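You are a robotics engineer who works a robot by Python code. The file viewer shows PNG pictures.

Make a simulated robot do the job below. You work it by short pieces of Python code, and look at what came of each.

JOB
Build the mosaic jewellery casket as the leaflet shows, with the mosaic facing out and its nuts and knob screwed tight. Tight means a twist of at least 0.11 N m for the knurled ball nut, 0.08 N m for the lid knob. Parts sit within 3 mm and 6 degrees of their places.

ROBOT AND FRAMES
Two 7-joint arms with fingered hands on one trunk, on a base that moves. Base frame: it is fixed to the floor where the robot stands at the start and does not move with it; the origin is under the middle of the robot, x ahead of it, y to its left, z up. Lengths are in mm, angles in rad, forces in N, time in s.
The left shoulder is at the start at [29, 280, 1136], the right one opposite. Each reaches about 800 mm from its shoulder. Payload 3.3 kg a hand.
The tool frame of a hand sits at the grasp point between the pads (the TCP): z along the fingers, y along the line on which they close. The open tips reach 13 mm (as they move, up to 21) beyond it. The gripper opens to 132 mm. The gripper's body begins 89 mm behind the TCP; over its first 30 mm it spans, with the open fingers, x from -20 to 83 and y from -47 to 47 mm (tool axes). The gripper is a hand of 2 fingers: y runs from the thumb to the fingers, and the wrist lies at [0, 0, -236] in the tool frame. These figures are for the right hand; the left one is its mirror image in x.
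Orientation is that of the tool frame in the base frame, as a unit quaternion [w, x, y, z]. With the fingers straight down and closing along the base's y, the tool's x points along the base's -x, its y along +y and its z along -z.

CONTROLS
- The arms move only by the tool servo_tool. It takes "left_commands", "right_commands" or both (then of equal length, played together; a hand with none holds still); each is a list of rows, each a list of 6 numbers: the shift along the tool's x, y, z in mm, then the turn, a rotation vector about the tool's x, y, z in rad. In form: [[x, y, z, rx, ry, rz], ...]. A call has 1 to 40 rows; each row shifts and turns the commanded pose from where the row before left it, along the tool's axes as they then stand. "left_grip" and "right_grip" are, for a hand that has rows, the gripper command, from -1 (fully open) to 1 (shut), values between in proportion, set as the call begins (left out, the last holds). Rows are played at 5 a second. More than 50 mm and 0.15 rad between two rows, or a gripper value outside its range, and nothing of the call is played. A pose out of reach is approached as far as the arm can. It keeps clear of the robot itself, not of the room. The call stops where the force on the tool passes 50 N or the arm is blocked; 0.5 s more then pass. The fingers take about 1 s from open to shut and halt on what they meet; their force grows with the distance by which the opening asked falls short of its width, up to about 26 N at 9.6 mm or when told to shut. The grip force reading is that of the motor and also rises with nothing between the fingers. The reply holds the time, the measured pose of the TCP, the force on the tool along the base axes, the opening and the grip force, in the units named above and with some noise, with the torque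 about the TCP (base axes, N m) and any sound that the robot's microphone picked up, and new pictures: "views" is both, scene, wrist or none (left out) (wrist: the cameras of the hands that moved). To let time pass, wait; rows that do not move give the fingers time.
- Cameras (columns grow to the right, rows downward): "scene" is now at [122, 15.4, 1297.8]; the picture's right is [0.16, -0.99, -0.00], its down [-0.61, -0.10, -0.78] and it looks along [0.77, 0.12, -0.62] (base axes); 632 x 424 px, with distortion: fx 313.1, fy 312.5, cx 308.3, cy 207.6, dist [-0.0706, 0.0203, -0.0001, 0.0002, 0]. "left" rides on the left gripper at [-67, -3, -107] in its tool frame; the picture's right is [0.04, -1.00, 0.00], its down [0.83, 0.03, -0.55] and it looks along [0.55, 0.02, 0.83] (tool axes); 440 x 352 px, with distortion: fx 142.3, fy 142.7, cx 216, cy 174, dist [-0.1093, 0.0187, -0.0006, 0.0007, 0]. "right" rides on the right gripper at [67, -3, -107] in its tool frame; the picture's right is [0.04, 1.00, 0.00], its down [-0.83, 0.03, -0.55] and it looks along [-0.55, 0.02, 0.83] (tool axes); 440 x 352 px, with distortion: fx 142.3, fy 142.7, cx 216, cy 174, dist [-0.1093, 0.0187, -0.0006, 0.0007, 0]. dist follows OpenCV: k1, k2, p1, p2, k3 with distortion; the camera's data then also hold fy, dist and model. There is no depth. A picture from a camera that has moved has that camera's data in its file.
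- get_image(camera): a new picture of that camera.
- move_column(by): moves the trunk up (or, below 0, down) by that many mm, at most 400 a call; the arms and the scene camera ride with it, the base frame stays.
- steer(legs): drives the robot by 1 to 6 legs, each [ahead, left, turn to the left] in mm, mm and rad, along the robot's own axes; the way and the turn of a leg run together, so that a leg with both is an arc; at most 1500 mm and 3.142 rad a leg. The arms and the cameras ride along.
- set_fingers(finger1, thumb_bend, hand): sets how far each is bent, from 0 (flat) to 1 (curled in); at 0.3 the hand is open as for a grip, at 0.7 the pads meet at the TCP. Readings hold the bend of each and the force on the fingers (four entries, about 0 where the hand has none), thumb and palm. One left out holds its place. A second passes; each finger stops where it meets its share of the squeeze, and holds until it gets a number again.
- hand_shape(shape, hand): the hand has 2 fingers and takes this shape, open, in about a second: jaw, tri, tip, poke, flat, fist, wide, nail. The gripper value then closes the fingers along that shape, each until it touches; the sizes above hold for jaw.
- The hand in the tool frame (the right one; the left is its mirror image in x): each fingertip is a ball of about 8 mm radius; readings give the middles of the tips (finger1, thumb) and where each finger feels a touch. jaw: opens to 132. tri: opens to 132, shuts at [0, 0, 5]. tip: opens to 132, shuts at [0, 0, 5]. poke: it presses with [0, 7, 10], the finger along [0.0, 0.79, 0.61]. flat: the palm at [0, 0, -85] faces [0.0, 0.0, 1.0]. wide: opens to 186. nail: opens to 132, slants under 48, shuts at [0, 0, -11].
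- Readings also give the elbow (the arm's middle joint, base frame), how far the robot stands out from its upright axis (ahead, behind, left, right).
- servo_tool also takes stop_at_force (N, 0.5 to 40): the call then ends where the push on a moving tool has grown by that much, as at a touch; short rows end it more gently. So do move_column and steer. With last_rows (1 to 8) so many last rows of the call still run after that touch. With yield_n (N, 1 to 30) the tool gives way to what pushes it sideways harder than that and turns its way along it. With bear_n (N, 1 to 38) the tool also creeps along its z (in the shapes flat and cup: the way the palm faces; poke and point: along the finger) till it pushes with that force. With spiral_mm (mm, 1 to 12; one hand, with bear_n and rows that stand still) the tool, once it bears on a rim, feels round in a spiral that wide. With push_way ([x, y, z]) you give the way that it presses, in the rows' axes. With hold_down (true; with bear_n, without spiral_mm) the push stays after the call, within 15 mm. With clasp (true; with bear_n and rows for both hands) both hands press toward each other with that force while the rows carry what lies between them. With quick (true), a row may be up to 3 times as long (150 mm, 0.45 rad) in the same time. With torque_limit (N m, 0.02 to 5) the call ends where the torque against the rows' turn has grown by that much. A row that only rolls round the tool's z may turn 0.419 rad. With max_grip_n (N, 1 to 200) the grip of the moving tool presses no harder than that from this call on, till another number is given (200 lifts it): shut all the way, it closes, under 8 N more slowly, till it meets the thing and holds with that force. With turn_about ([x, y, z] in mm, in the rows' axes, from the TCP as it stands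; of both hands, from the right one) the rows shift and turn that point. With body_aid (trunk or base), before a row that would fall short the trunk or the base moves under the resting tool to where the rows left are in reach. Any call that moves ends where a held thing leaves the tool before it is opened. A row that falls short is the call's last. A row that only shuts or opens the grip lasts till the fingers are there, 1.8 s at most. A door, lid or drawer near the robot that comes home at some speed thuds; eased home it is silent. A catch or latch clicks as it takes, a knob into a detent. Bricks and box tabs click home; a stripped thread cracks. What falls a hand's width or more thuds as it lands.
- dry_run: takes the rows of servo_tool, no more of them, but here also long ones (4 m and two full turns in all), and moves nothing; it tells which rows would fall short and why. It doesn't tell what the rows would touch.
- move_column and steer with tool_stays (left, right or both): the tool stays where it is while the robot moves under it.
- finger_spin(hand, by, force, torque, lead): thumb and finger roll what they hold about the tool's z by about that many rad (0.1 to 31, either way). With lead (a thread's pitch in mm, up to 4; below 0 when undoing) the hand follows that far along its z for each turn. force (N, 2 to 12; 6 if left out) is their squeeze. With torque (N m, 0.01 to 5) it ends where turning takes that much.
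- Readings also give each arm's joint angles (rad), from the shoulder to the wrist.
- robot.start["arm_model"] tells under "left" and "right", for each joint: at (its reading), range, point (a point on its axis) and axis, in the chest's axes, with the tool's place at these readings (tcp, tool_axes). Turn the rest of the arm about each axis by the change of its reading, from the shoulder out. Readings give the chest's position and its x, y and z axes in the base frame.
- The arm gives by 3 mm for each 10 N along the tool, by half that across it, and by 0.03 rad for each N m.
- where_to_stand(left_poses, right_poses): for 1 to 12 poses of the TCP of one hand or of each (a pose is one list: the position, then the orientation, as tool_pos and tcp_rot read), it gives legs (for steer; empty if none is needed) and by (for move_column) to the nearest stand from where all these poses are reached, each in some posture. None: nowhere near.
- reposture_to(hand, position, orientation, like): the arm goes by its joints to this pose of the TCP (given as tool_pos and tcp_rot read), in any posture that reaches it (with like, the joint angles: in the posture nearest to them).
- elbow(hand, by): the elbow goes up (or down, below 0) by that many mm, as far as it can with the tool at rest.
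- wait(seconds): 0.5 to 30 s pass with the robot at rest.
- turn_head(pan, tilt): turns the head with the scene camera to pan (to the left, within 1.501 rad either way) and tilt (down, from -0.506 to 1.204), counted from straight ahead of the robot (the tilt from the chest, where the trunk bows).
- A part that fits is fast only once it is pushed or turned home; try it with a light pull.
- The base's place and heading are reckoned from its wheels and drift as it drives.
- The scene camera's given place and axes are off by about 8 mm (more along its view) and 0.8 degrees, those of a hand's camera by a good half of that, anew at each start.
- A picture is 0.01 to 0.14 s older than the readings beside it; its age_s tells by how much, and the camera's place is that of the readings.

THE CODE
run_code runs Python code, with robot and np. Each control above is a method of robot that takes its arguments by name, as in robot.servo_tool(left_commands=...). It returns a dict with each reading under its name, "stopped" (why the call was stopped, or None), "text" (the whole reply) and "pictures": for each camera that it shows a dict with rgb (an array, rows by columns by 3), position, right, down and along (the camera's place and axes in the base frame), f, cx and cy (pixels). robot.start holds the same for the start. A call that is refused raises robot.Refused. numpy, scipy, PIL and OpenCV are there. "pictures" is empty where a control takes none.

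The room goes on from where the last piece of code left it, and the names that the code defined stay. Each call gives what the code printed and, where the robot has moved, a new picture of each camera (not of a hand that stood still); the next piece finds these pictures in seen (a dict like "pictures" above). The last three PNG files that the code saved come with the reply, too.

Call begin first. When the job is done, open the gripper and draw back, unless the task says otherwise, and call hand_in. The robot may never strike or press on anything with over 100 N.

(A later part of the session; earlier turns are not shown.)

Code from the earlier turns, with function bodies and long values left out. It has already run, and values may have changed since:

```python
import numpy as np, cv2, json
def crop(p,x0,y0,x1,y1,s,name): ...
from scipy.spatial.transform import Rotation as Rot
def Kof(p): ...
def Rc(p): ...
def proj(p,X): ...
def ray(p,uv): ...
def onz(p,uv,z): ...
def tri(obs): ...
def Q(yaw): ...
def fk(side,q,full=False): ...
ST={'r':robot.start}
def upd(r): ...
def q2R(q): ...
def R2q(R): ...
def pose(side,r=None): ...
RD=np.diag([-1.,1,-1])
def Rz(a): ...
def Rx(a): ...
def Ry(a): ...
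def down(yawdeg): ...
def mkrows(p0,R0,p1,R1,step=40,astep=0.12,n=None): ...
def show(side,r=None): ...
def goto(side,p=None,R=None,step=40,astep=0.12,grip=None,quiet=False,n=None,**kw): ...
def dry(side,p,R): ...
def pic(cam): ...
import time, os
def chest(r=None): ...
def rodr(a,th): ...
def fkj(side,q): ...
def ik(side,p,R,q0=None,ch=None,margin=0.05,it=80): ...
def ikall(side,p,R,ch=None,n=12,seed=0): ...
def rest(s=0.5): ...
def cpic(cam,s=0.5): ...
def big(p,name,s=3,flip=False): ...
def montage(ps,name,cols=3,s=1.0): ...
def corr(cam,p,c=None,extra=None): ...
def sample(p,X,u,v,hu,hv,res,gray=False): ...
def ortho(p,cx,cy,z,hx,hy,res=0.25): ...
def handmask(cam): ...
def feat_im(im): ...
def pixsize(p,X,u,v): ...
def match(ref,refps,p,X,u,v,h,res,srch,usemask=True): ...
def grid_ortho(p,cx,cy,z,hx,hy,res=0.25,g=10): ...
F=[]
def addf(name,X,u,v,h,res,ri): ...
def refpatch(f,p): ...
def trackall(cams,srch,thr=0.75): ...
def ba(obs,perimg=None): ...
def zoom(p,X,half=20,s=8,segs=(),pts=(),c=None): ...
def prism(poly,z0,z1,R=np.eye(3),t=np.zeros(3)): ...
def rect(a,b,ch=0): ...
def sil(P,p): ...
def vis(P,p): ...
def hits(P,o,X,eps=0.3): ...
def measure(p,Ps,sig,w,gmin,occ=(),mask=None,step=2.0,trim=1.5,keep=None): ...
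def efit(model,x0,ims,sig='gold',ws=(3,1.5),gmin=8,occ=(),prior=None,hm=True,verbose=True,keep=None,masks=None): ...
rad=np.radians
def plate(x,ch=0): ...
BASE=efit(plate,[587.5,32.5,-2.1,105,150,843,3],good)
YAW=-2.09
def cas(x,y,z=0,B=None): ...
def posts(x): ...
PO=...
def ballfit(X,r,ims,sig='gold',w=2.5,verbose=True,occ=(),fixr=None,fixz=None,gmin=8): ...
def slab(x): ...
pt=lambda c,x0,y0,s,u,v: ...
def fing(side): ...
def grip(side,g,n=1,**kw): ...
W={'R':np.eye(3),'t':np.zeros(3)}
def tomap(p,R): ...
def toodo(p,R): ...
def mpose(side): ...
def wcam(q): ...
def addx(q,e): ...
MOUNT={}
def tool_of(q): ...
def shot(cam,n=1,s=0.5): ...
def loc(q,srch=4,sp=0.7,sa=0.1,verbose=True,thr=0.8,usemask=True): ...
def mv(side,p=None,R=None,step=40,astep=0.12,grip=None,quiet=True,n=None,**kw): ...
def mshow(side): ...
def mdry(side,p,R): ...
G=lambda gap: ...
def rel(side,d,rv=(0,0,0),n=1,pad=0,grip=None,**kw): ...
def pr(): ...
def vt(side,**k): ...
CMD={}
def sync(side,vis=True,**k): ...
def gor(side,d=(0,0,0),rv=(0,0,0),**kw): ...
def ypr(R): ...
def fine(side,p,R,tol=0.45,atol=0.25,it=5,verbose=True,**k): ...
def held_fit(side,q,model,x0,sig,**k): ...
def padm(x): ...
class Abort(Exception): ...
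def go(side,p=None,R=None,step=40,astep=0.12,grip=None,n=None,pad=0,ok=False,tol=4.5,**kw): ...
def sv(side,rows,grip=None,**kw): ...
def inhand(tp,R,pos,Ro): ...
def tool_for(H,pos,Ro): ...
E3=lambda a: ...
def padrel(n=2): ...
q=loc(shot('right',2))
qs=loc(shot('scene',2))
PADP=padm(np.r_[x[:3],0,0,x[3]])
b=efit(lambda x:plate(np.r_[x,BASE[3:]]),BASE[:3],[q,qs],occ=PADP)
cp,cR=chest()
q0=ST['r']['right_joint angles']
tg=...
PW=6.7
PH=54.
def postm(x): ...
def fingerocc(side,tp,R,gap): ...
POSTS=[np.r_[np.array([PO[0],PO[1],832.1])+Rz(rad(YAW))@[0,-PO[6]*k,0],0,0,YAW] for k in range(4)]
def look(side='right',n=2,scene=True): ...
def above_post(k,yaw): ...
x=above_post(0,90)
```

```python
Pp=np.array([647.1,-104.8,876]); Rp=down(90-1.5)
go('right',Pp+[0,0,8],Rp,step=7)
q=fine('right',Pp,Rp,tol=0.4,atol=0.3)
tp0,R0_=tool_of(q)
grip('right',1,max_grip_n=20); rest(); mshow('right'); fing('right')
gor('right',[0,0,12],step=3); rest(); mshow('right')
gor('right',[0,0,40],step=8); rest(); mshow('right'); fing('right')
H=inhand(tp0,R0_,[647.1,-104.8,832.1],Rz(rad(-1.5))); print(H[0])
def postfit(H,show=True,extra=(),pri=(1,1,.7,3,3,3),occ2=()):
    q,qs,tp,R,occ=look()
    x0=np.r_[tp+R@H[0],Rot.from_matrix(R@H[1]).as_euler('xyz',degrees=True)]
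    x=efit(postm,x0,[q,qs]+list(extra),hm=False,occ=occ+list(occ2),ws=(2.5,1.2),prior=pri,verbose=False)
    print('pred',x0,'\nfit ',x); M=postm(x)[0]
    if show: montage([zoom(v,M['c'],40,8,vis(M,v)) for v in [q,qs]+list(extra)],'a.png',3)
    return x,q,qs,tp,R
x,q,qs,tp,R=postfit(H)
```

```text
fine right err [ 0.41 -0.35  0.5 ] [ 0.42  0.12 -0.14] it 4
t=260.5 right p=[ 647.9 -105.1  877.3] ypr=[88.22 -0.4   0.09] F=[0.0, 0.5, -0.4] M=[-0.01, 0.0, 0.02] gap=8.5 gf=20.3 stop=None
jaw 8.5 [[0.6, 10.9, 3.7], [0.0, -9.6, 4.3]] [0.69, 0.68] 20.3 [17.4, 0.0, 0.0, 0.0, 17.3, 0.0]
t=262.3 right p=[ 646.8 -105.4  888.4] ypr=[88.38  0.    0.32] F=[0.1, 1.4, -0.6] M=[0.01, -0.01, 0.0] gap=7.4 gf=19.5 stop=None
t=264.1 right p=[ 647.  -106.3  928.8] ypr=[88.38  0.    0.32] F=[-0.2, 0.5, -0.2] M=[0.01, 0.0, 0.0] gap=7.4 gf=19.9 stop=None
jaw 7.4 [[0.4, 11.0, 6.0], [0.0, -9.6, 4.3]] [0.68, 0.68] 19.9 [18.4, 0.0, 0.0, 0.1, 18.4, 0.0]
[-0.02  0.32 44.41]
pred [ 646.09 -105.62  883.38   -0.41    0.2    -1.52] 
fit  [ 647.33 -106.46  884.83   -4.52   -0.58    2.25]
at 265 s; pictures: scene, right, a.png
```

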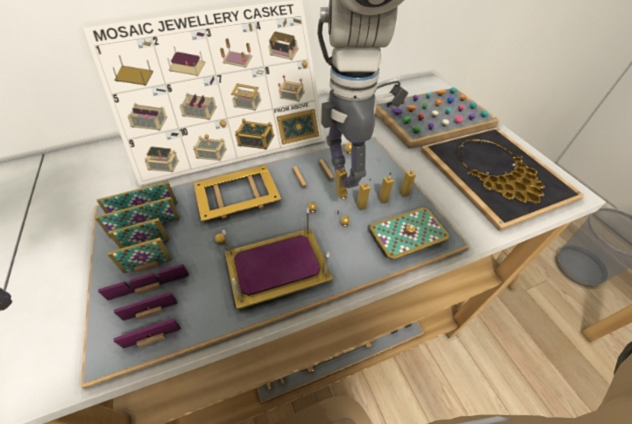

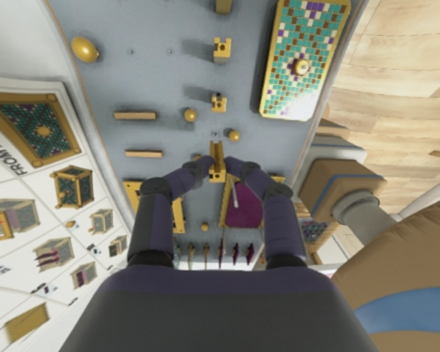

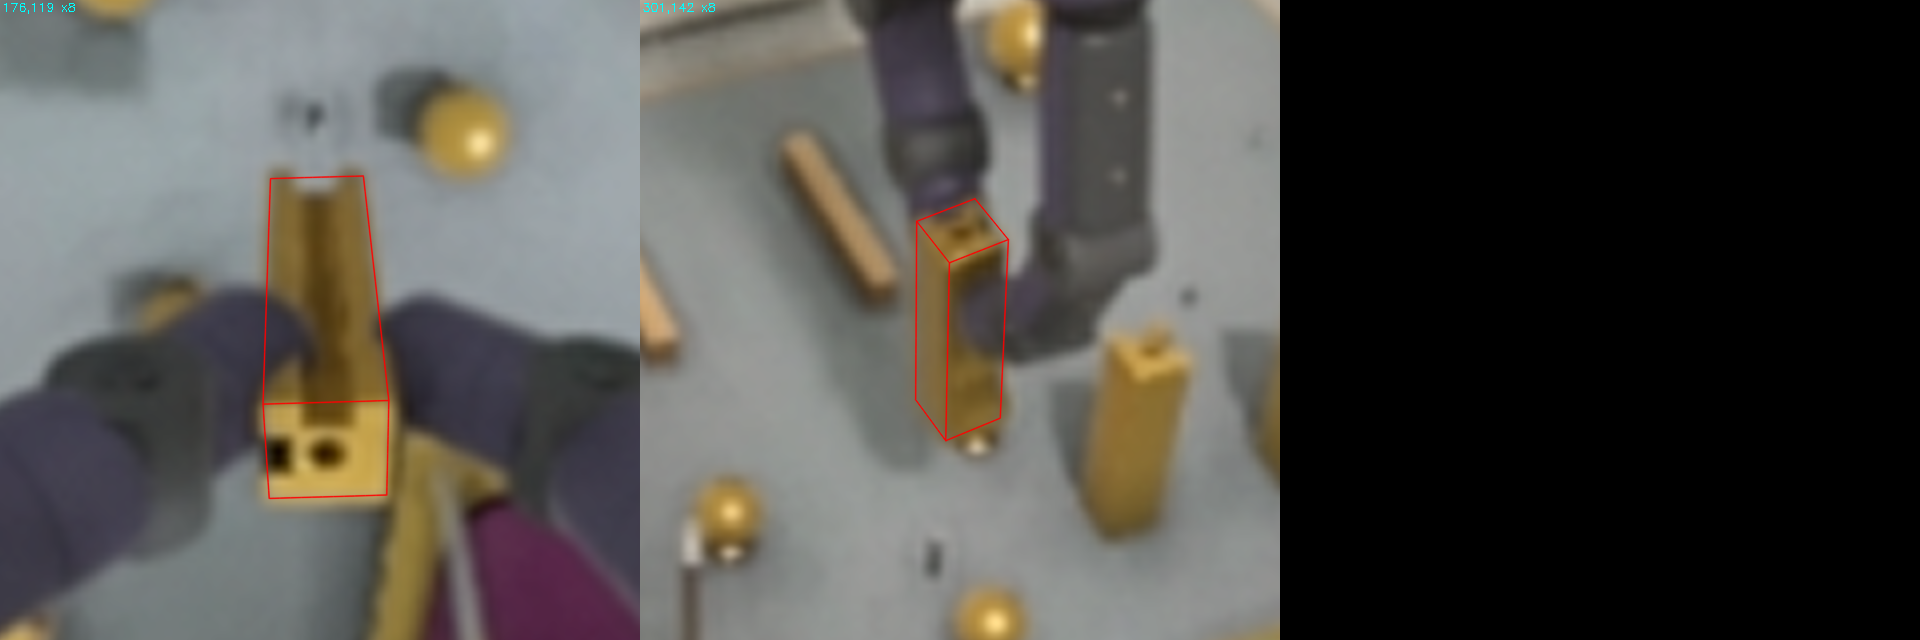

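```python
def intool(q,tp,R):
    q=dict(q); q['position']=R.T@(q['position']-tp)
    for k in('right','down','along'): q[k]=R.T@q[k]
    return q
def inhand_views(side,stops):
    VV=[]
    for pos,Rs in stops:
        go(side,pos,Rs,step=30); q,qs,tp,R,occ=look(side,3)
        if not VV: VV.append(intool(q,tp,R))
        VV.append(intool(qs,tp,R))
    return VV
def inhand_fit(side,model,H,VV,sig='gold',pri=(2,2,1.5,6,6,6),ws=(3,2,1.2),half=32,s=8,gmin=8):
    occ=fingerocc(side,np.zeros(3),np.eye(3),ST['r'][side+'_finger_gap'])
    def m(x): return model(np.r_[x[:3],Rot.from_matrix(E3(x[3:6])@H[1]).as_euler('xyz',degrees=True)])
    x=efit(m,np.r_[H[0],0,0,0],VV,sig,hm=False,occ=occ,ws=ws,prior=pri,gmin=gmin)
    M=m(x); montage([zoom(v,M[0]['c'],half,s,[sg for m_ in M for sg in vis(m_,v)]) for v in VV],'a.png',3)
    return x[:3],E3(x[3:6])@H[1]
H=inhand(tp,R,x[:3],E3(x[3:]))
gor('right',[0,0,60],step=15)
VV=inhand_views('right',[([580,-70,1030],down(60)),([580,-70,1030],down(100)),([580,-70,1030],down(20)),([580,-70,1030],down(-20))])
H=inhand_fit('right',postm,H,VV); print(H[0],ypr(down(90)@H[1]@RD)); mshow('right')
```

```text
fit [ 1.6  -1.99 42.57  1.93  1.12  5.01] sd [0.18 0.15 0.26 0.29 0.41 1.54] n 98 med 0.24
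[ 1.6  -1.99 42.57] [-1.03 -2.75 -5.8 ]
t=275.5 right p=[ 578.6  -70.3 1031. ] ypr=[-19.81   0.47   0.03] F=[-0.3, -0.5, -1.4] M=[-0.05, 0.01, 0.01] gap=7.5 gf=19.9 stop=None
at 275 s; pictures: scene, right, a.png
```

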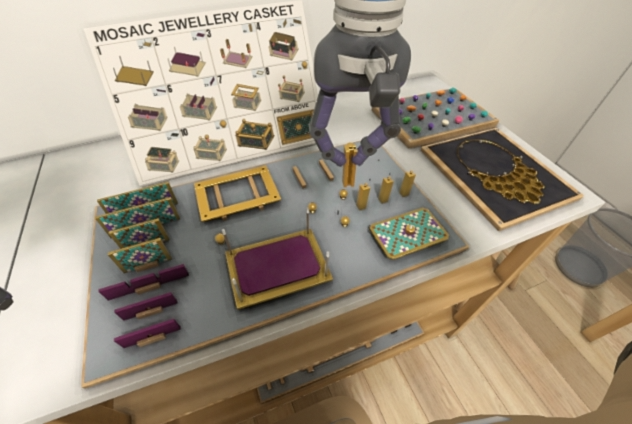

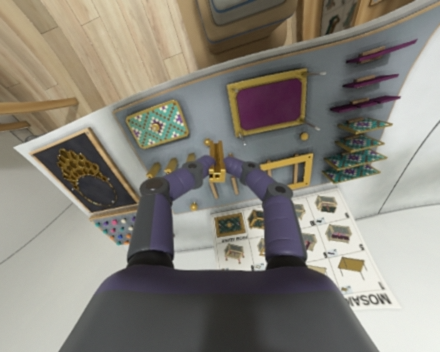

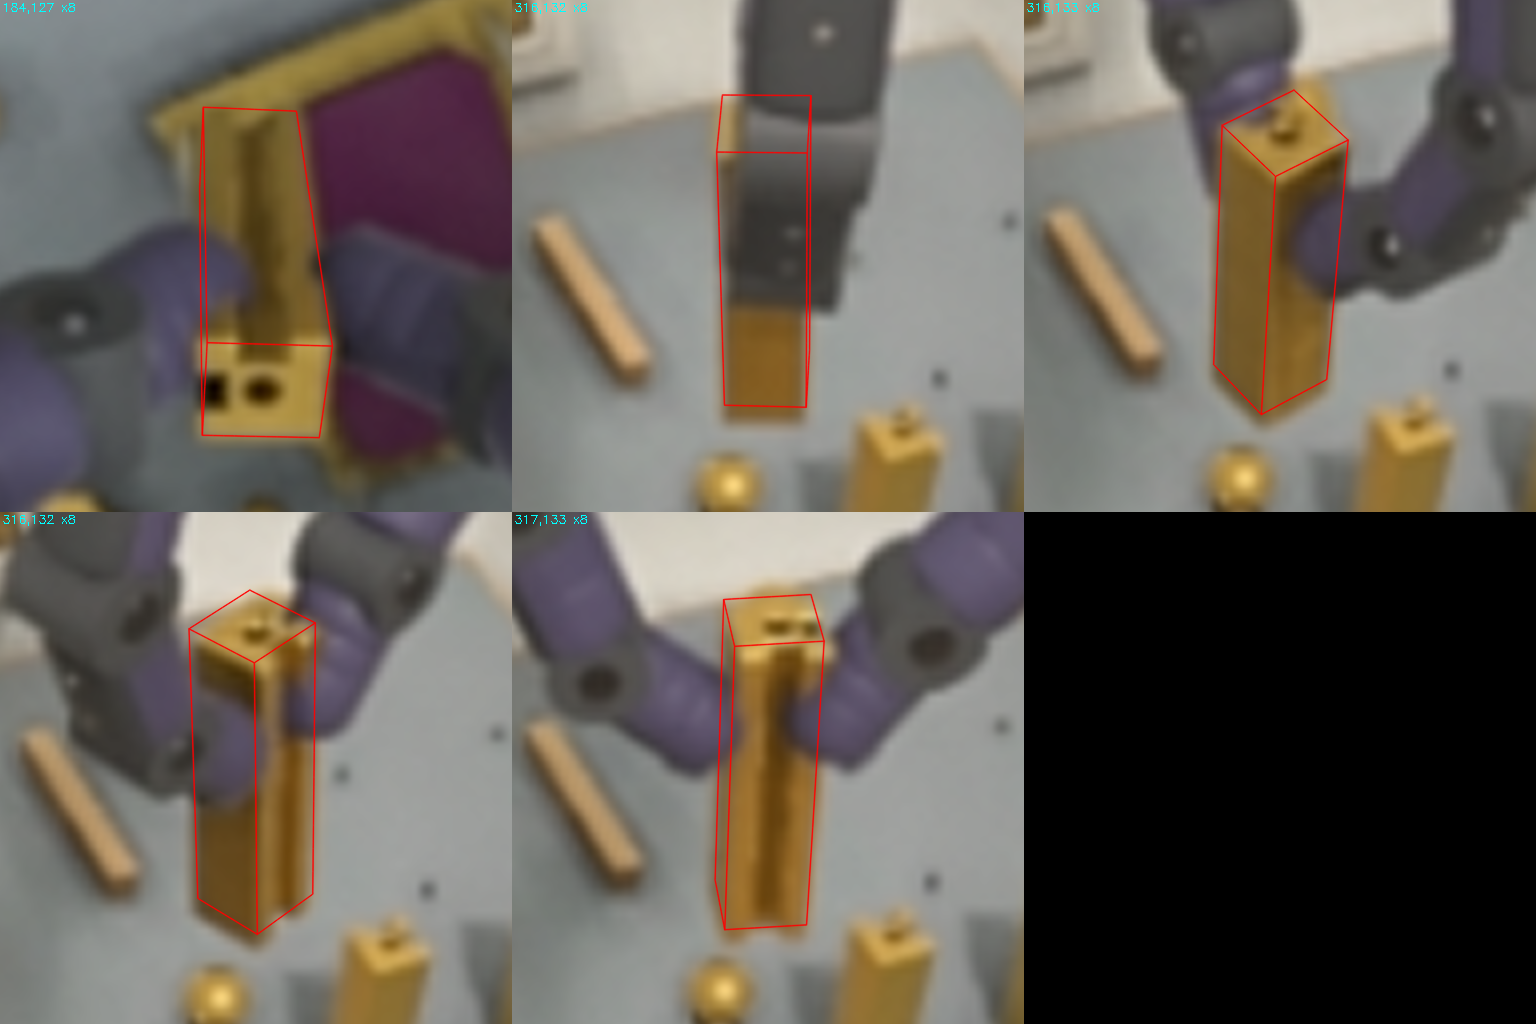

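```python
occ=fingerocc('right',np.zeros(3),np.eye(3),7.5)
def m8(x): return [prism(rect(x[7],x[7]),0,x[6],E3(x[3:6])@H[1],x[:3])]
x=efit(m8,np.r_[H[0]+[0,0,1.5],0,0,0,56,6.9],VV[1:],hm=False,occ=occ,ws=(3,2,1.2),prior=[2,2,2,5,5,5,3,.5])
PH=56.;PW=6.9
H=(H[0]+[0,0,1.5],H[1])
H=inhand_fit('right',postm,H,VV[1:]); print(H[0],ypr(down(90)@H[1]@RD))
rest(5)
VV2=inhand_views('right',[([580,-70,1030],down(-20)),([580,-70,1030],down(20)),([580,-70,1030],down(100))])
H2=inhand_fit('right',postm,H,VV2); print(H2[0],ypr(down(90)@H2[1]@RD)); mshow('right')
```

```text
fit [ 1.59 -2.06 45.72 -0.82 -0.81 -0.74 58.05  6.57] sd [0.19 0.2  0.41 0.47 0.45 1.3  0.54 0.06] n 88 med 0.16
fit [ 1.31 -1.52 44.53 -0.91 -0.89 -4.2 ] sd [0.19 0.2  0.28 0.4  0.49 1.17] n 85 med 0.24
[ 1.31 -1.52 44.53] [ 3.14 -1.82 -4.92]
fit [ 1.1  -1.85 44.25  0.13 -0.55  4.4 ] sd [0.2  0.19 0.2  0.34 0.36 1.25] n 105 med 0.28
[ 1.1  -1.85 44.25] [-1.28 -1.98 -4.38]
t=286.5 right p=[ 579.1  -72.  1030.2] ypr=[100.14  -0.26   0.22] F=[0.0, 0.1, -0.7] M=[0.02, 0.0, 0.0] gap=7.5 gf=19.8 stop=None
at 286 s; pictures: scene, right, a.png
```

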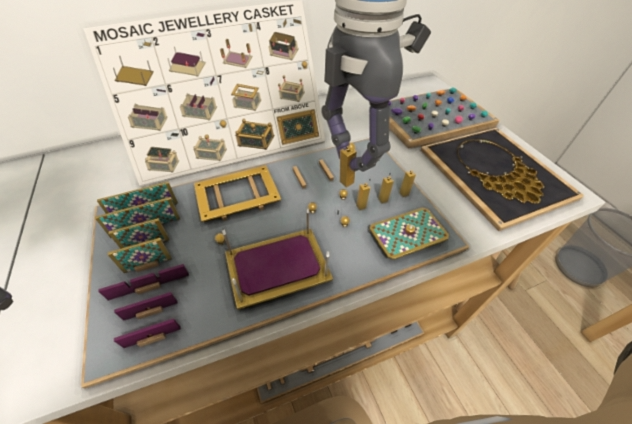

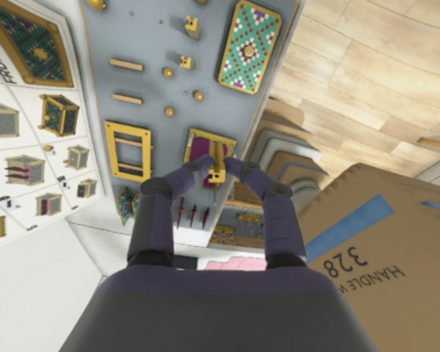

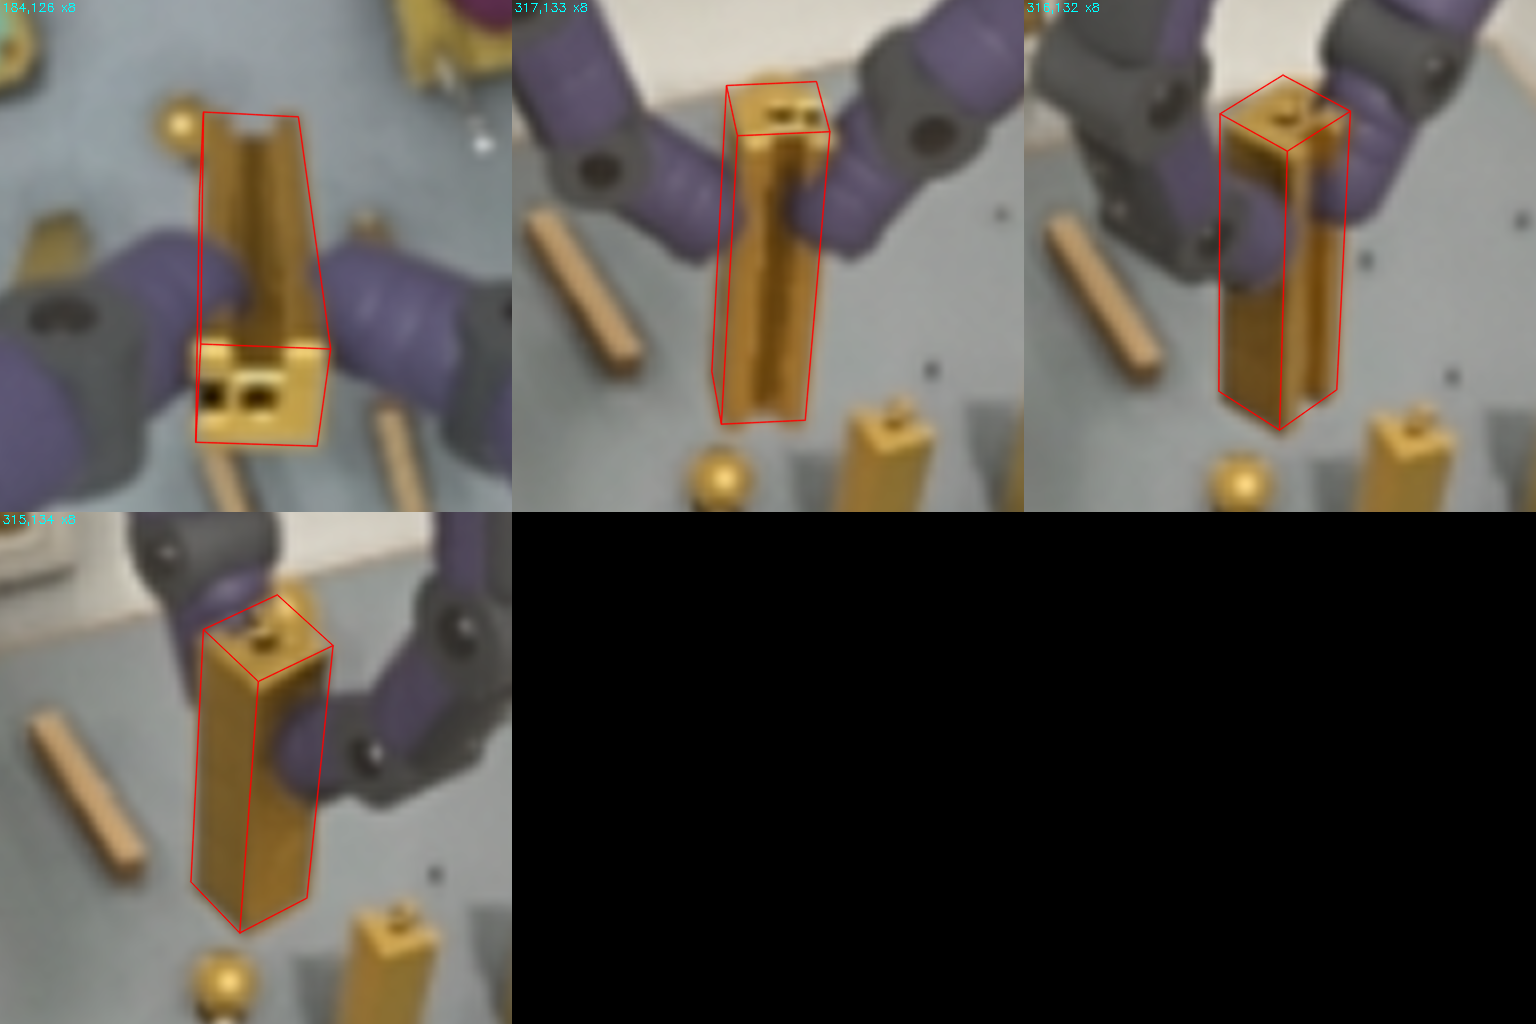

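```python
grip('right',1,max_grip_n=10); rest(1); mshow('right')
VV=inhand_views('right',[([600,-90,1030],down(100)),([600,-90,1030],down(20)),([600,-90,1030],down(-20))])
H=inhand_fit('right',postm,H2,VV); print(H[0],ypr(down(90)@H[1]@RD)); os.rename('a.png','b.png')
ROD={'FL':(43,66),'NL':(-43,66),'NR':(-43,-66),'FR':(43,-66)}
PROT={'FL':-90,'NL':0,'NR':90,'FR':180}
ZT=66.
circ=lambda r,n=12:[(r*np.cos(a),r*np.sin(a)) for a in np.arange(n)*2*np.pi/n]
def rodsegs(k,B=None): return [(cas(*ROD[k],0,B),cas(*ROD[k],ZT,B),(0,255,0))]
def basefit(V,occ=(),verbose=True):
    pp=padm(np.r_[cas(0.7,0.6,2.5),0,0,BASE[2]])
    return efit(lambda x:plate(np.r_[x,BASE[3:]]),BASE[:3],V,occ=list(occ)+pp,hm=False,ws=(2.5,1.2),verbose=verbose,prior=[3,3,3])
def set_yaw0(H,y0):
    # keep the tilt, set the yaw in the hand to y0 (in the pick orientation)
    e=Rot.from_matrix(down(90)@H[1]).as_euler('ZYX',degrees=True); e[0]=y0
    return H[0],down(90).T@Rot.from_euler('ZYX',e,degrees=True).as_matrix()
H=set_yaw0(H,0)
k='FL'; Rt=Rz(rad(BASE[2]+PROT[k]))
tp_,R_=tool_for(H,cas(*ROD[k],ZT+6),Rt); print(tp_,ypr(R_),mdry('right',tp_,R_))
go('right',tp_+[0,0,25],R_,step=30); fine('right',tp_,R_)
def atrod(k,H,half=30,s=10,extra=()):
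    q,qs,tp,R,occ=look(n=3)
    M=postm(np.r_[tp+R@H[0],Rot.from_matrix(R@H[1]).as_euler('xyz',degrees=True)])[0]
    b=basefit([q,qs],occ+[M]); B=np.r_[b,BASE[3:]]
    pb=tp+R@H[0]; print('post bottom - rod tip',pb-cas(*ROD[k],ZT,B),'post ypr',Rot.from_matrix(R@H[1]).as_euler('ZYX',degrees=True))
    montage([zoom(v,pb,half,s,vis(M,v)+rodsegs(k,B),pts=[pb]) for v in [q,qs]+list(extra)],'a.png',3)
    return q,qs,tp,R,B,pb-cas(*ROD[k],ZT,B)
q,qs,tp,R,B,d=atrod(k,H)
```

```text
t=288.1 right p=[ 579.1  -72.1 1030.3] ypr=[99.98 -0.26  0.22] F=[0.0, 1.4, -0.7] M=[0.02, -0.01, -0.01] gap=7.5 gf=10.3 stop=None
fit [ 2.41 -1.8  46.01 -0.91  3.25 -0.07] sd [0.23 0.19 0.22 0.32 0.43 1.5 ] n 95 med 0.36
[ 2.41 -1.8  46.01] [-1.15 -1.15 -7.65]
[625.07 101.03 961.71] [-4.3  -7.65  1.15] every row is in reach
fine right err [ 0.35  0.15 -0.8 ] [ 0.2  -0.11 -0.29] it 4
fit [580.98  38.03  -4.18] sd [0.04 0.07 0.05] n 320 med 0.15
post bottom - rod tip [ 0.54 -0.63  5.22] post ypr [-94.59   0.2    0.11]
at 303 s; pictures: scene, right, b.png, a.png
```

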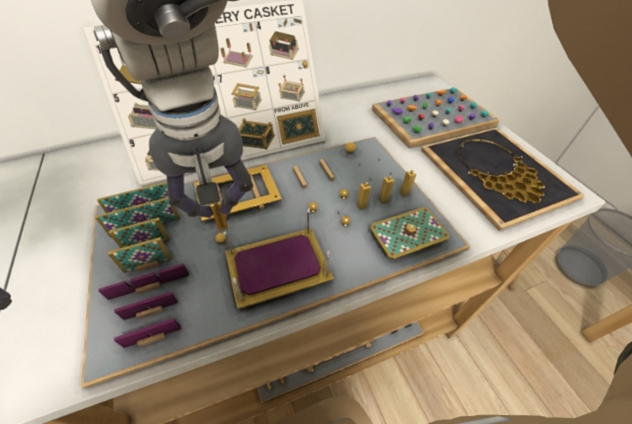

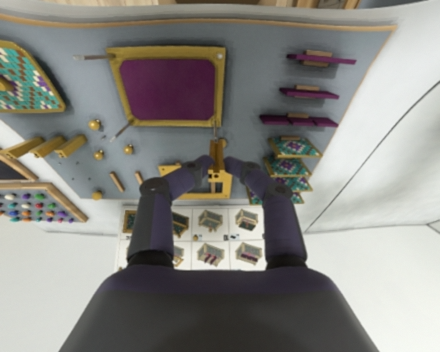

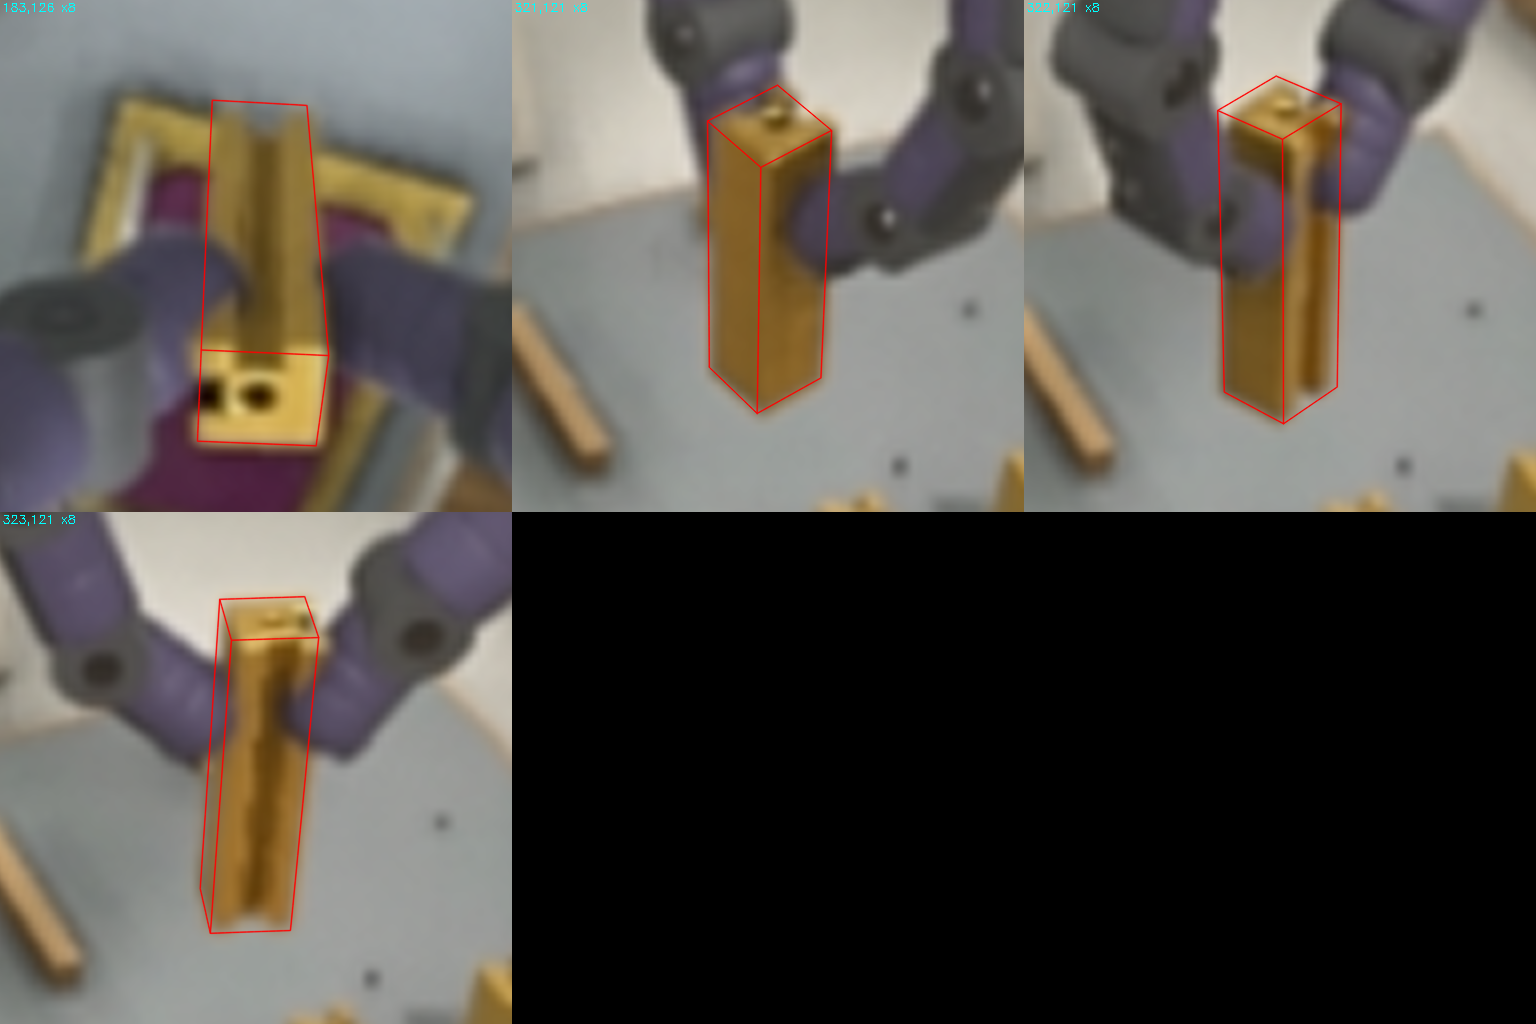

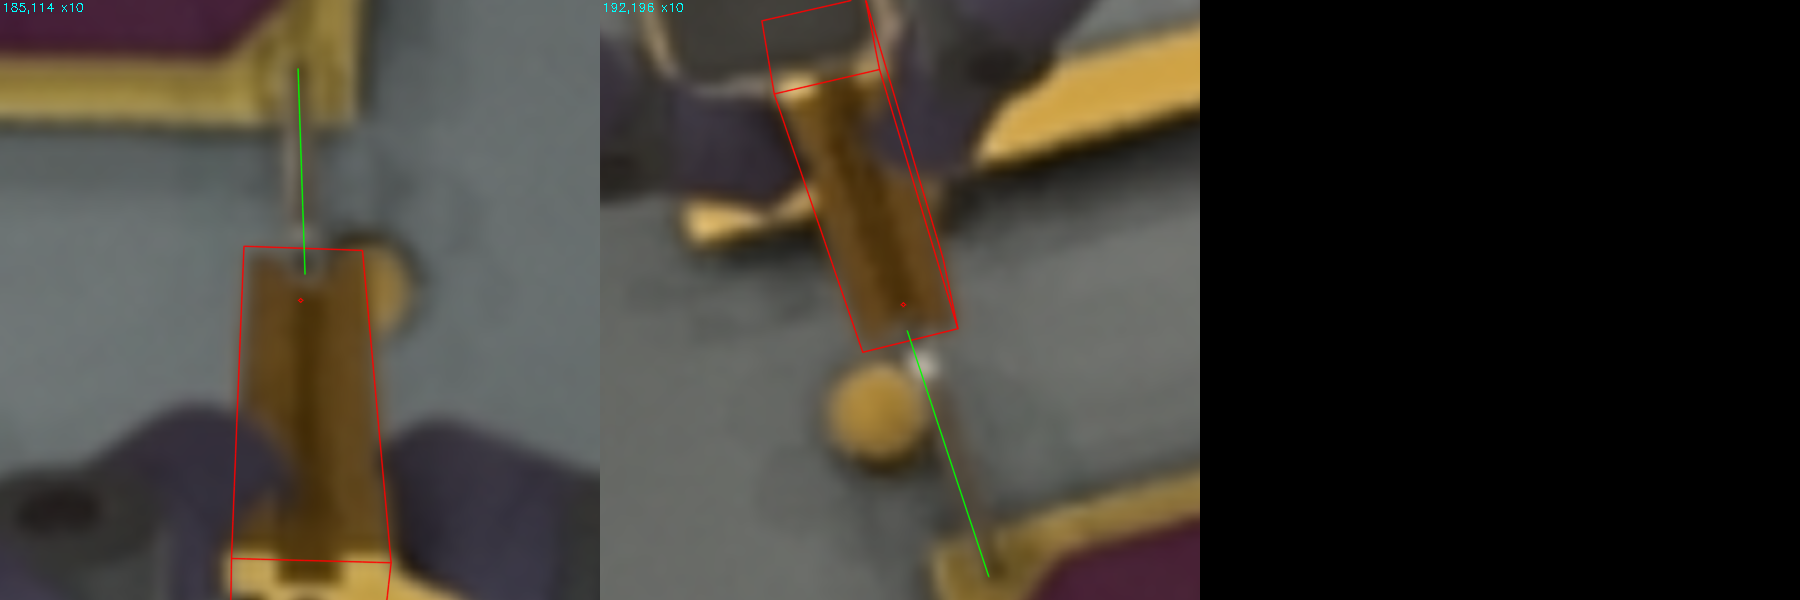

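```python
def hand_spheres(side,tp,R,gap=0):
    sx=1 if side=='right' else -1; t=gap/2+8; L=[]
    for s in(1,-1):
        L+=[(0,s*t,5,10),(0,s*(t*.85+13),-11,12),(0,s*(t*.68+24),-26,12),(0,s*(t*.5+36),-42,13),(0,s*(t*.25+35),-67,13),(0,s*28,-105,26)]
    L+=[(0,0,-115,36),(0,0,-150,40),(0,0,-190,45),(0,0,-236,48),(sx*72,0,-118,22),(sx*45,0,-130,20),(-sx*45,0,-165,28)]
    L=np.array(L,float); return np.c_[L[:,:3]@R.T+tp,L[:,3]]
def arm_spheres(side,q):
    cp,cR=chest(); T,A,J,pts=fkj(side,q); P=[W['R']@(cp+cR@p)+W['t'] for p in pts]; o=[]
    for a,b in((P[1],P[3]),(P[3],P[4]),(P[4],P[5])):
        for s in np.linspace(0,1,5): o.append(np.r_[a+(b-a)*s,58])
    return np.array(o)
def clearance(A,B): return (np.linalg.norm(A[:,None,:3]-B[None,:,:3],axis=2)-A[:,None,3]-B[None,:,3]).min()
def camat(side,tp,R):
    tm,Rm=MOUNT[side]; q={k:v for k,v in robot.start['pictures'][side].items()}; q['position']=tp+R@tm; q['right'],q['down'],q['along']=(R@Rm).T; q['cam']=side; return q
def floor_ok(S,m=15):
    z=S[:,2]-S[:,3]; need=np.full(len(S),850.)
    need[(S[:,0]+S[:,3]>655)&(S[:,1]+S[:,3]>160)]=888
    need[(S[:,0]+S[:,3]>530)&(S[:,0]<660)&(S[:,1]+S[:,3]>160)]=np.maximum(need[(S[:,0]+S[:,3]>530)&(S[:,0]<660)&(S[:,1]+S[:,3]>160)],862)
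    need[(abs(S[:,0]-BASE[0])<60+S[:,3])&(abs(S[:,1]-BASE[1])<85+S[:,3])]=925
    need[(abs(S[:,0]-645)<15+S[:,3])&(S[:,1]-S[:,3]<-95)]=888
    return (z-need).min()>m and (S[:,0]+S[:,3]<850+(S[:,2]-831)*0.6).all()
def find_view(side,target,az_rng,other,el_rng=(10,35),dist=(130,220),N=4000,seed=0,clr=30,top=5):
    rs=np.random.RandomState(seed); C=[]; target=np.array(target,float); q0=np.array(ST['r'][side+'_joint angles'])
    tm,Rm=MOUNT[side]
    for i in range(N):
        az=rad(rs.uniform(*az_rng)); el=rad(rs.uniform(*el_rng)); D=rs.uniform(*dist)
        d=-np.array([np.cos(el)*np.cos(az),np.cos(el)*np.sin(az),np.sin(el)]); cpos=target-d*D
        uv=(rs.uniform(60,380),rs.uniform(45,125))
        dc=np.r_[cv2.undistortPoints(np.array([[uv]],float),Kof(robot.start['pictures'][side]),robot.start['pictures'][side]['dist']).ravel(),1]; dc/=np.linalg.norm(dc)
        R0=Rot.align_vectors([d],[dc])[0].as_matrix(); Rcam=Rot.from_rotvec(d*rs.uniform(-np.pi,np.pi)).as_matrix()@R0
        R=Rcam@Rm.T; tp=cpos-R@tm; S=hand_spheres(side,tp,R)
        if R[2,2]>0.1 or not floor_ok(S) or clearance(S,other)<clr: continue
        q=camat(side,tp,R); a=np.cross(d,[0,0,1]); a/=np.linalg.norm(a)
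        C.append((np.linalg.norm(np.diff(proj(q,[target,target+a]),axis=0))*np.cos(el),tp,R,np.degrees([az,el]),D,uv))
    C.sort(key=lambda c:-c[0]); out=[]
    for c in C[:250]:
        qq,e,elb=ik(side,*toodo(c[1],c[2]),q0,margin=0.1,it=40)
        if e<1 and clearance(arm_spheres(side,qq),other)>clr-10 and floor_ok(arm_spheres(side,qq),30):
            out.append(c+(qq,)); print(round(c[0],2),'tp',c[1],'z',c[2][:,2],'az,el',c[3],'D',round(c[4]),np.round(c[5]),'q',qq)
            if len(out)>=top: break
    return out
def other_solids(side,poses):
    o=[]
    for tp,R in poses:
        qq,e,_=ik(side,*toodo(tp,R),margin=0.01); o+=[hand_spheres(side,tp,R,30),arm_spheres(side,qq)]
    return np.concatenate(o)
OS=other_solids('right',[CMD['right'],(CMD['right'][0]-[0,0,70],CMD['right'][1])])
t0=time.time(); VW=find_view('left',cas(43,66,66),(75,105),OS); print(time.time()-t0, ST['r']['left_joint angles'])
```

```text
2.68 tp [745.33 162.02 926.98] z [ 0.48 -0.62 -0.61] az,el [87.8 16.7] D 142 [73. 47.] q [ 1.81  0.49 -1.97  1.73 -0.38 -0.17  0.94]
2.28 tp [750.36 138.53 917.34] z [ 0.34 -0.53 -0.78] az,el [77.74 24.16] D 137 [66. 73.] q [ 1.9   0.24 -2.01  1.44 -0.57  0.13  0.86]
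1.93 tp [733.89 177.42 950.59] z [ 0.62 -0.53 -0.58] az,el [93.79 18.72] D 157 [69. 76.] q [ 1.92  0.5  -2.01  1.93 -0.44 -0.44  0.88]
1.9 tp [509.27 199.13 924.25] z [-0.44 -0.67 -0.6 ] az,el [94.33 11.51] D 185 [362.  58.] q [ 1.92  0.61 -2.12  1.86 -0.4   0.8  -1.2 ]
1.9 tp [740.15 140.28 929.59] z [ 0.45 -0.7  -0.56] az,el [83.59 11.75] D 139 [81. 89.] q [ 1.77  0.48 -1.98  1.7  -0.27 -0.12  0.63]
2.1988677978515625 [2.63, 0.372, -2.093, 1.859, -1.225, 0.862, 0.604]
at 303 s; pictures: none, as the robot has not moved
```

```python
from scipy.spatial.transform import Slerp
def pathcheck(side,way,other,gap=0,q0=None,fl=True):
    qq=np.array(ST['r'][side+'_joint angles'] if q0 is None else q0); p0,R0=CMD[side]; mc=1e9; ok=True; me=0
    for p1,R1 in way:
        rv=Rot.from_matrix(R0.T@R1).as_rotvec(); n=int(max(2,np.linalg.norm(p1-p0)/15,np.linalg.norm(rv)/0.1))
        for s in np.linspace(0,1,n+1)[1:]:
            p=p0+(p1-p0)*s; R=R0@Rot.from_rotvec(rv*s).as_matrix(); qq,e,_=ik(side,*toodo(p,R),qq,margin=0.01,it=30); me=max(me,e)
            S=np.r_[hand_spheres(side,p,R,gap),arm_spheres(side,qq)]
            mc=min(mc,clearance(S,other)); ok&=(not fl) or floor_ok(S,8)
        p0,R0=p1,R1
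    print('path clearance',round(mc),'floor ok',ok,'ik err',round(me,1)); return ok and mc>12 and me<3
def now_solids(side):
    return np.r_[hand_spheres(side,*CMD[side],ST['r'][side+'_finger_gap']),arm_spheres(side,ST['r'][side+'_joint angles'])]
def safe_go(side,way,grip=None,gap=0,fl=True):
    oth='left' if side=='right' else 'right'; way=[(np.array(p,float),R) for p,R in way]
    if not pathcheck(side,way,now_solids(oth),gap,fl=fl): raise Abort('path')
    for p,R in way: go(side,p,R,grip=grip,step=30,astep=0.1)
grip('left',0.92)
_,tpL,RL=VW[0][:3]
safe_go('left',[(tpL+[-40,110,90],RL),(tpL+[0,20,50],RL),(tpL,RL)])
ql=loc(shot('left',3),usemask=False)
q,qs,tp,R,B,d=atrod('FL',H,extra=[ql],half=40,s=7)
```

```text
path clearance 49 floor ok True ik err 0.0
loc left 6 d [ 0.25 -0.84  0.74] [-0.06 -0.07  0.2 ] med 0.08
fit [580.92  38.01  -4.18] sd [0.04 0.06 0.05] n 319 med 0.14
post bottom - rod tip [ 0.36 -0.69  5.53] post ypr [-94.57   0.18   0.13]
at 312 s; pictures: scene, left, a.png
```

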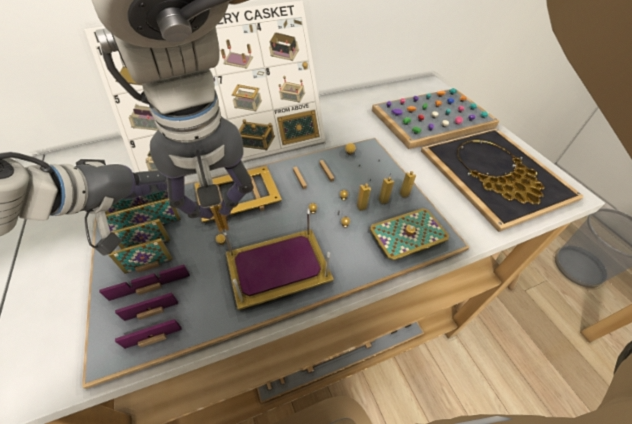

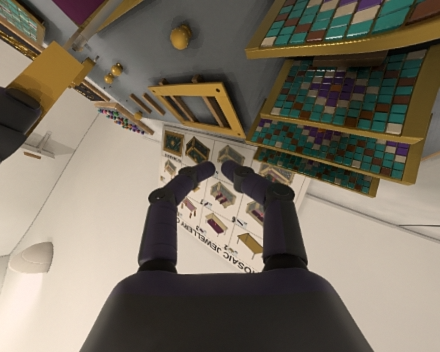

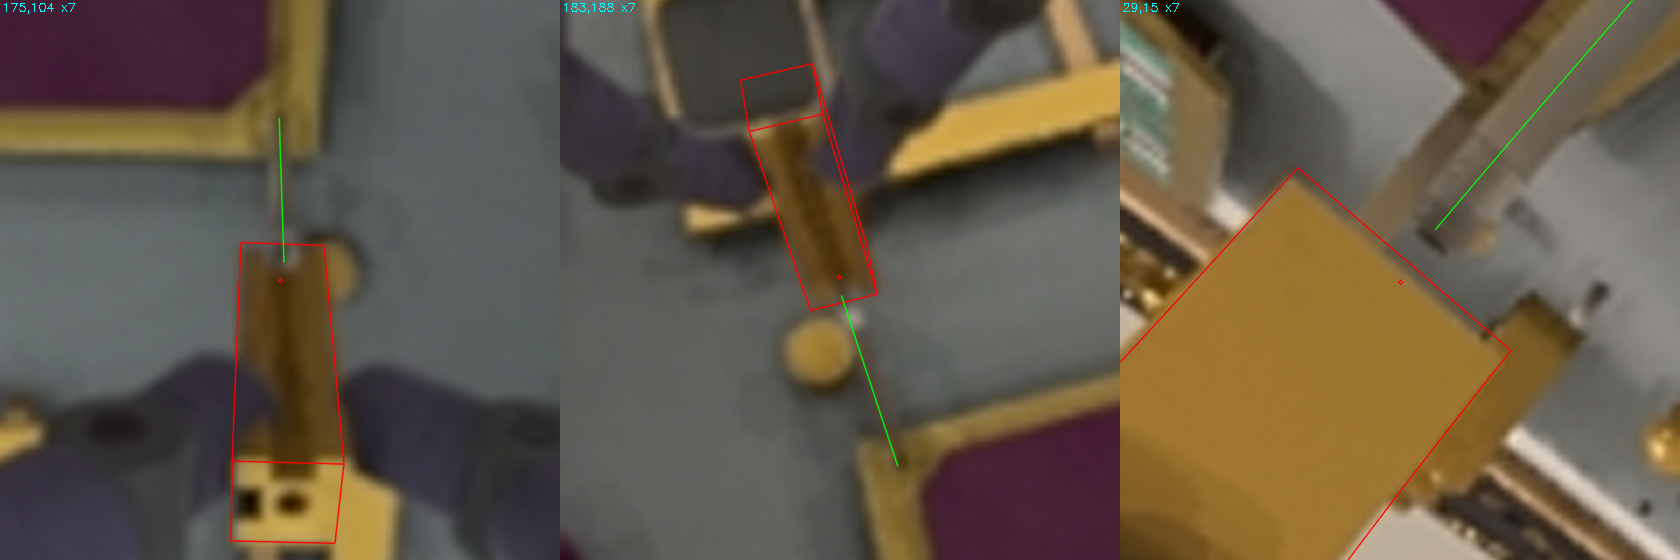

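```python
def vview(p,X,hw=15,zlo=-25,zhi=45,res=0.1,segs=(),u=None,tick=True):
    X=np.array(X,float); d=X-p['position']; d[2]=0; d/=np.linalg.norm(d)
    u=np.array([d[1],-d[0],0]) if u is None else np.array(u,float); n=np.cross(u,[0,0,1])
    C=X+[0,0,(zlo+zhi)/2]; hh=(zhi-zlo)/2
    im=sample(p,C,u,[0,0,-1],hw,hh,res)[0].copy()
    def T(P):
        P=np.array(P,float); r=P-p['position']; Y=p['position']+r*((C-p['position'])@n/(r@n)); return ((np.array([(Y-C)@u+hw,hh-(Y-C)[2]])/res)*16).round().astype(int)
    for sg in segs:
        a,b=T(sg[0]),T(sg[1]); cv2.line(im,(int(a[0]),int(a[1])),(int(b[0]),int(b[1])),sg[2] if len(sg)>2 else (255,0,0),1,cv2.LINE_AA,4)
    if tick:
        for a in range(-int(hw),int(hw)+1):
            c=int(round((a+hw)/res)); cv2.line(im,(c,im.shape[0]),(c,im.shape[0]-(10 if a%5==0 else 4)),(0,255,255),1)
        for z in range(int(zlo),int(zhi)+1):
            r_=int(round((zhi-z)/res)); cv2.line(im,(0,r_),(10 if z%5==0 else 4,r_),(0,255,255),1)
            if z%10==0: cv2.putText(im,str(z),(12,r_+4),0,0.35,(0,255,255),1)
        cv2.putText(im,f"{p['cam']} u={u[0]:.2f},{u[1]:.2f}",(30,12),0,0.4,(0,255,255),1)
    return im
def gain(im,t=130): return np.clip(im.astype(np.float32)*t/max(30,np.percentile(im.mean(-1),70)),0,255).astype(np.uint8)
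x0=np.r_[tp+R@H[0],Rot.from_matrix(R@H[1]).as_euler('xyz',degrees=True)]
occ=fingerocc('right',tp,R,7.5)
x=efit(postm,x0,[q,qs,ql],hm=False,occ=occ,ws=(3,2,1.2),prior=[2,2,2,5,5,2]); print(x0)
M=postm(x)[0]; RT=cas(43,66,66,B); print(x[:3]-RT)
montage([vview(v,RT,18,-45,65,0.11,vis(M,v)+rodsegs('FL',B)) for v in (q,qs,ql)]+[vview(ql,RT,18,-45,65,0.11)],'a.png',4)
```

```text
fit [628.96  99.93 916.31   1.07  -0.75 -94.61] sd [0.11 0.19 0.05 0.09 0.28 0.84] n 95 med 0.11
[628.98 100.01 915.29   0.13   0.18 -94.57]
[ 0.35 -0.76  6.55]
at 312 s; pictures: a.png
```

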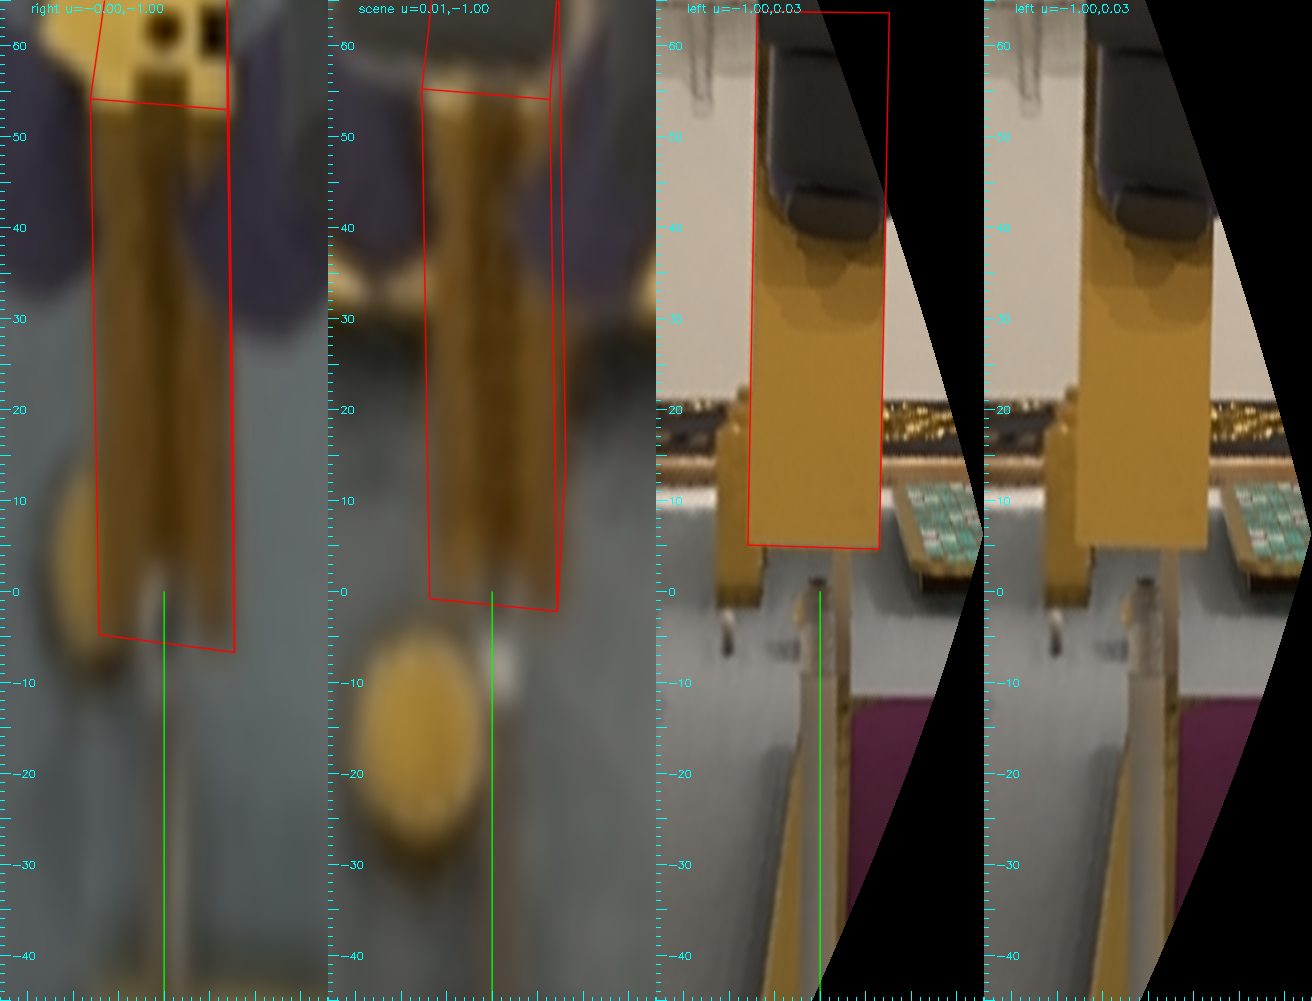

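```python
ZT=67.
def nudge(side,pos,Ro,pos2,Ro2,**kw):
    """move the tool so that a held thing goes from (pos,Ro) to (pos2,Ro2)"""
    p,R=CMD[side]; dR=Ro2@Ro.T; return go(side,np.array(pos2)+dR@(p-np.array(pos)),dR@R,**kw)
BASE[:3]=B[:3]
H=inhand(tp,R,x[:3],E3(x[3:]))
Rt=Rz(rad(x[5]))
nudge('right',x[:3],E3(x[3:]),cas(43,66,ZT+3)+[0.15,-0.1,0],Rt)
def post3(k,H,obs='left',show=True,zr=(-45,65)):
    q,qs,tp,R,occ=look(n=2); V=[q,qs]
    if obs: V.append(loc(shot(obs,2,0),usemask=False,verbose=False))
    x0=np.r_[tp+R@H[0],Rot.from_matrix(R@H[1]).as_euler('xyz',degrees=True)]
    x=efit(postm,x0,V,hm=False,occ=occ,ws=(3,2,1.2),prior=[1,1,1,2,2,1.5],verbose=False); M=postm(x)[0]
    b=basefit(V,occ+[M],verbose=False); B=np.r_[b,BASE[3:]]; RT=cas(*ROD[k],ZT,B)
    print('base',b,'pred',x0[:3]-RT,x0[3:],'\n   fit',x[:3]-RT,x[3:])
    if show: montage([vview(v,RT,18,zr[0],zr[1],0.13,vis(M,v)+rodsegs(k,B)) for v in V]+[vview(V[-1],RT,18,zr[0],zr[1],0.13)],'a.png',4)
    return x,B,tp,R,V
x,B,tp,R,V=post3('FL',H)
```

```text
base [581.07  37.92  -4.26] pred [0.47 0.18 3.2 ] [  0.19   0.04 -94.63] 
   fit [0.52 0.28 3.17] [  0.27   0.1  -93.76]
at 313 s; pictures: scene, a.png
```

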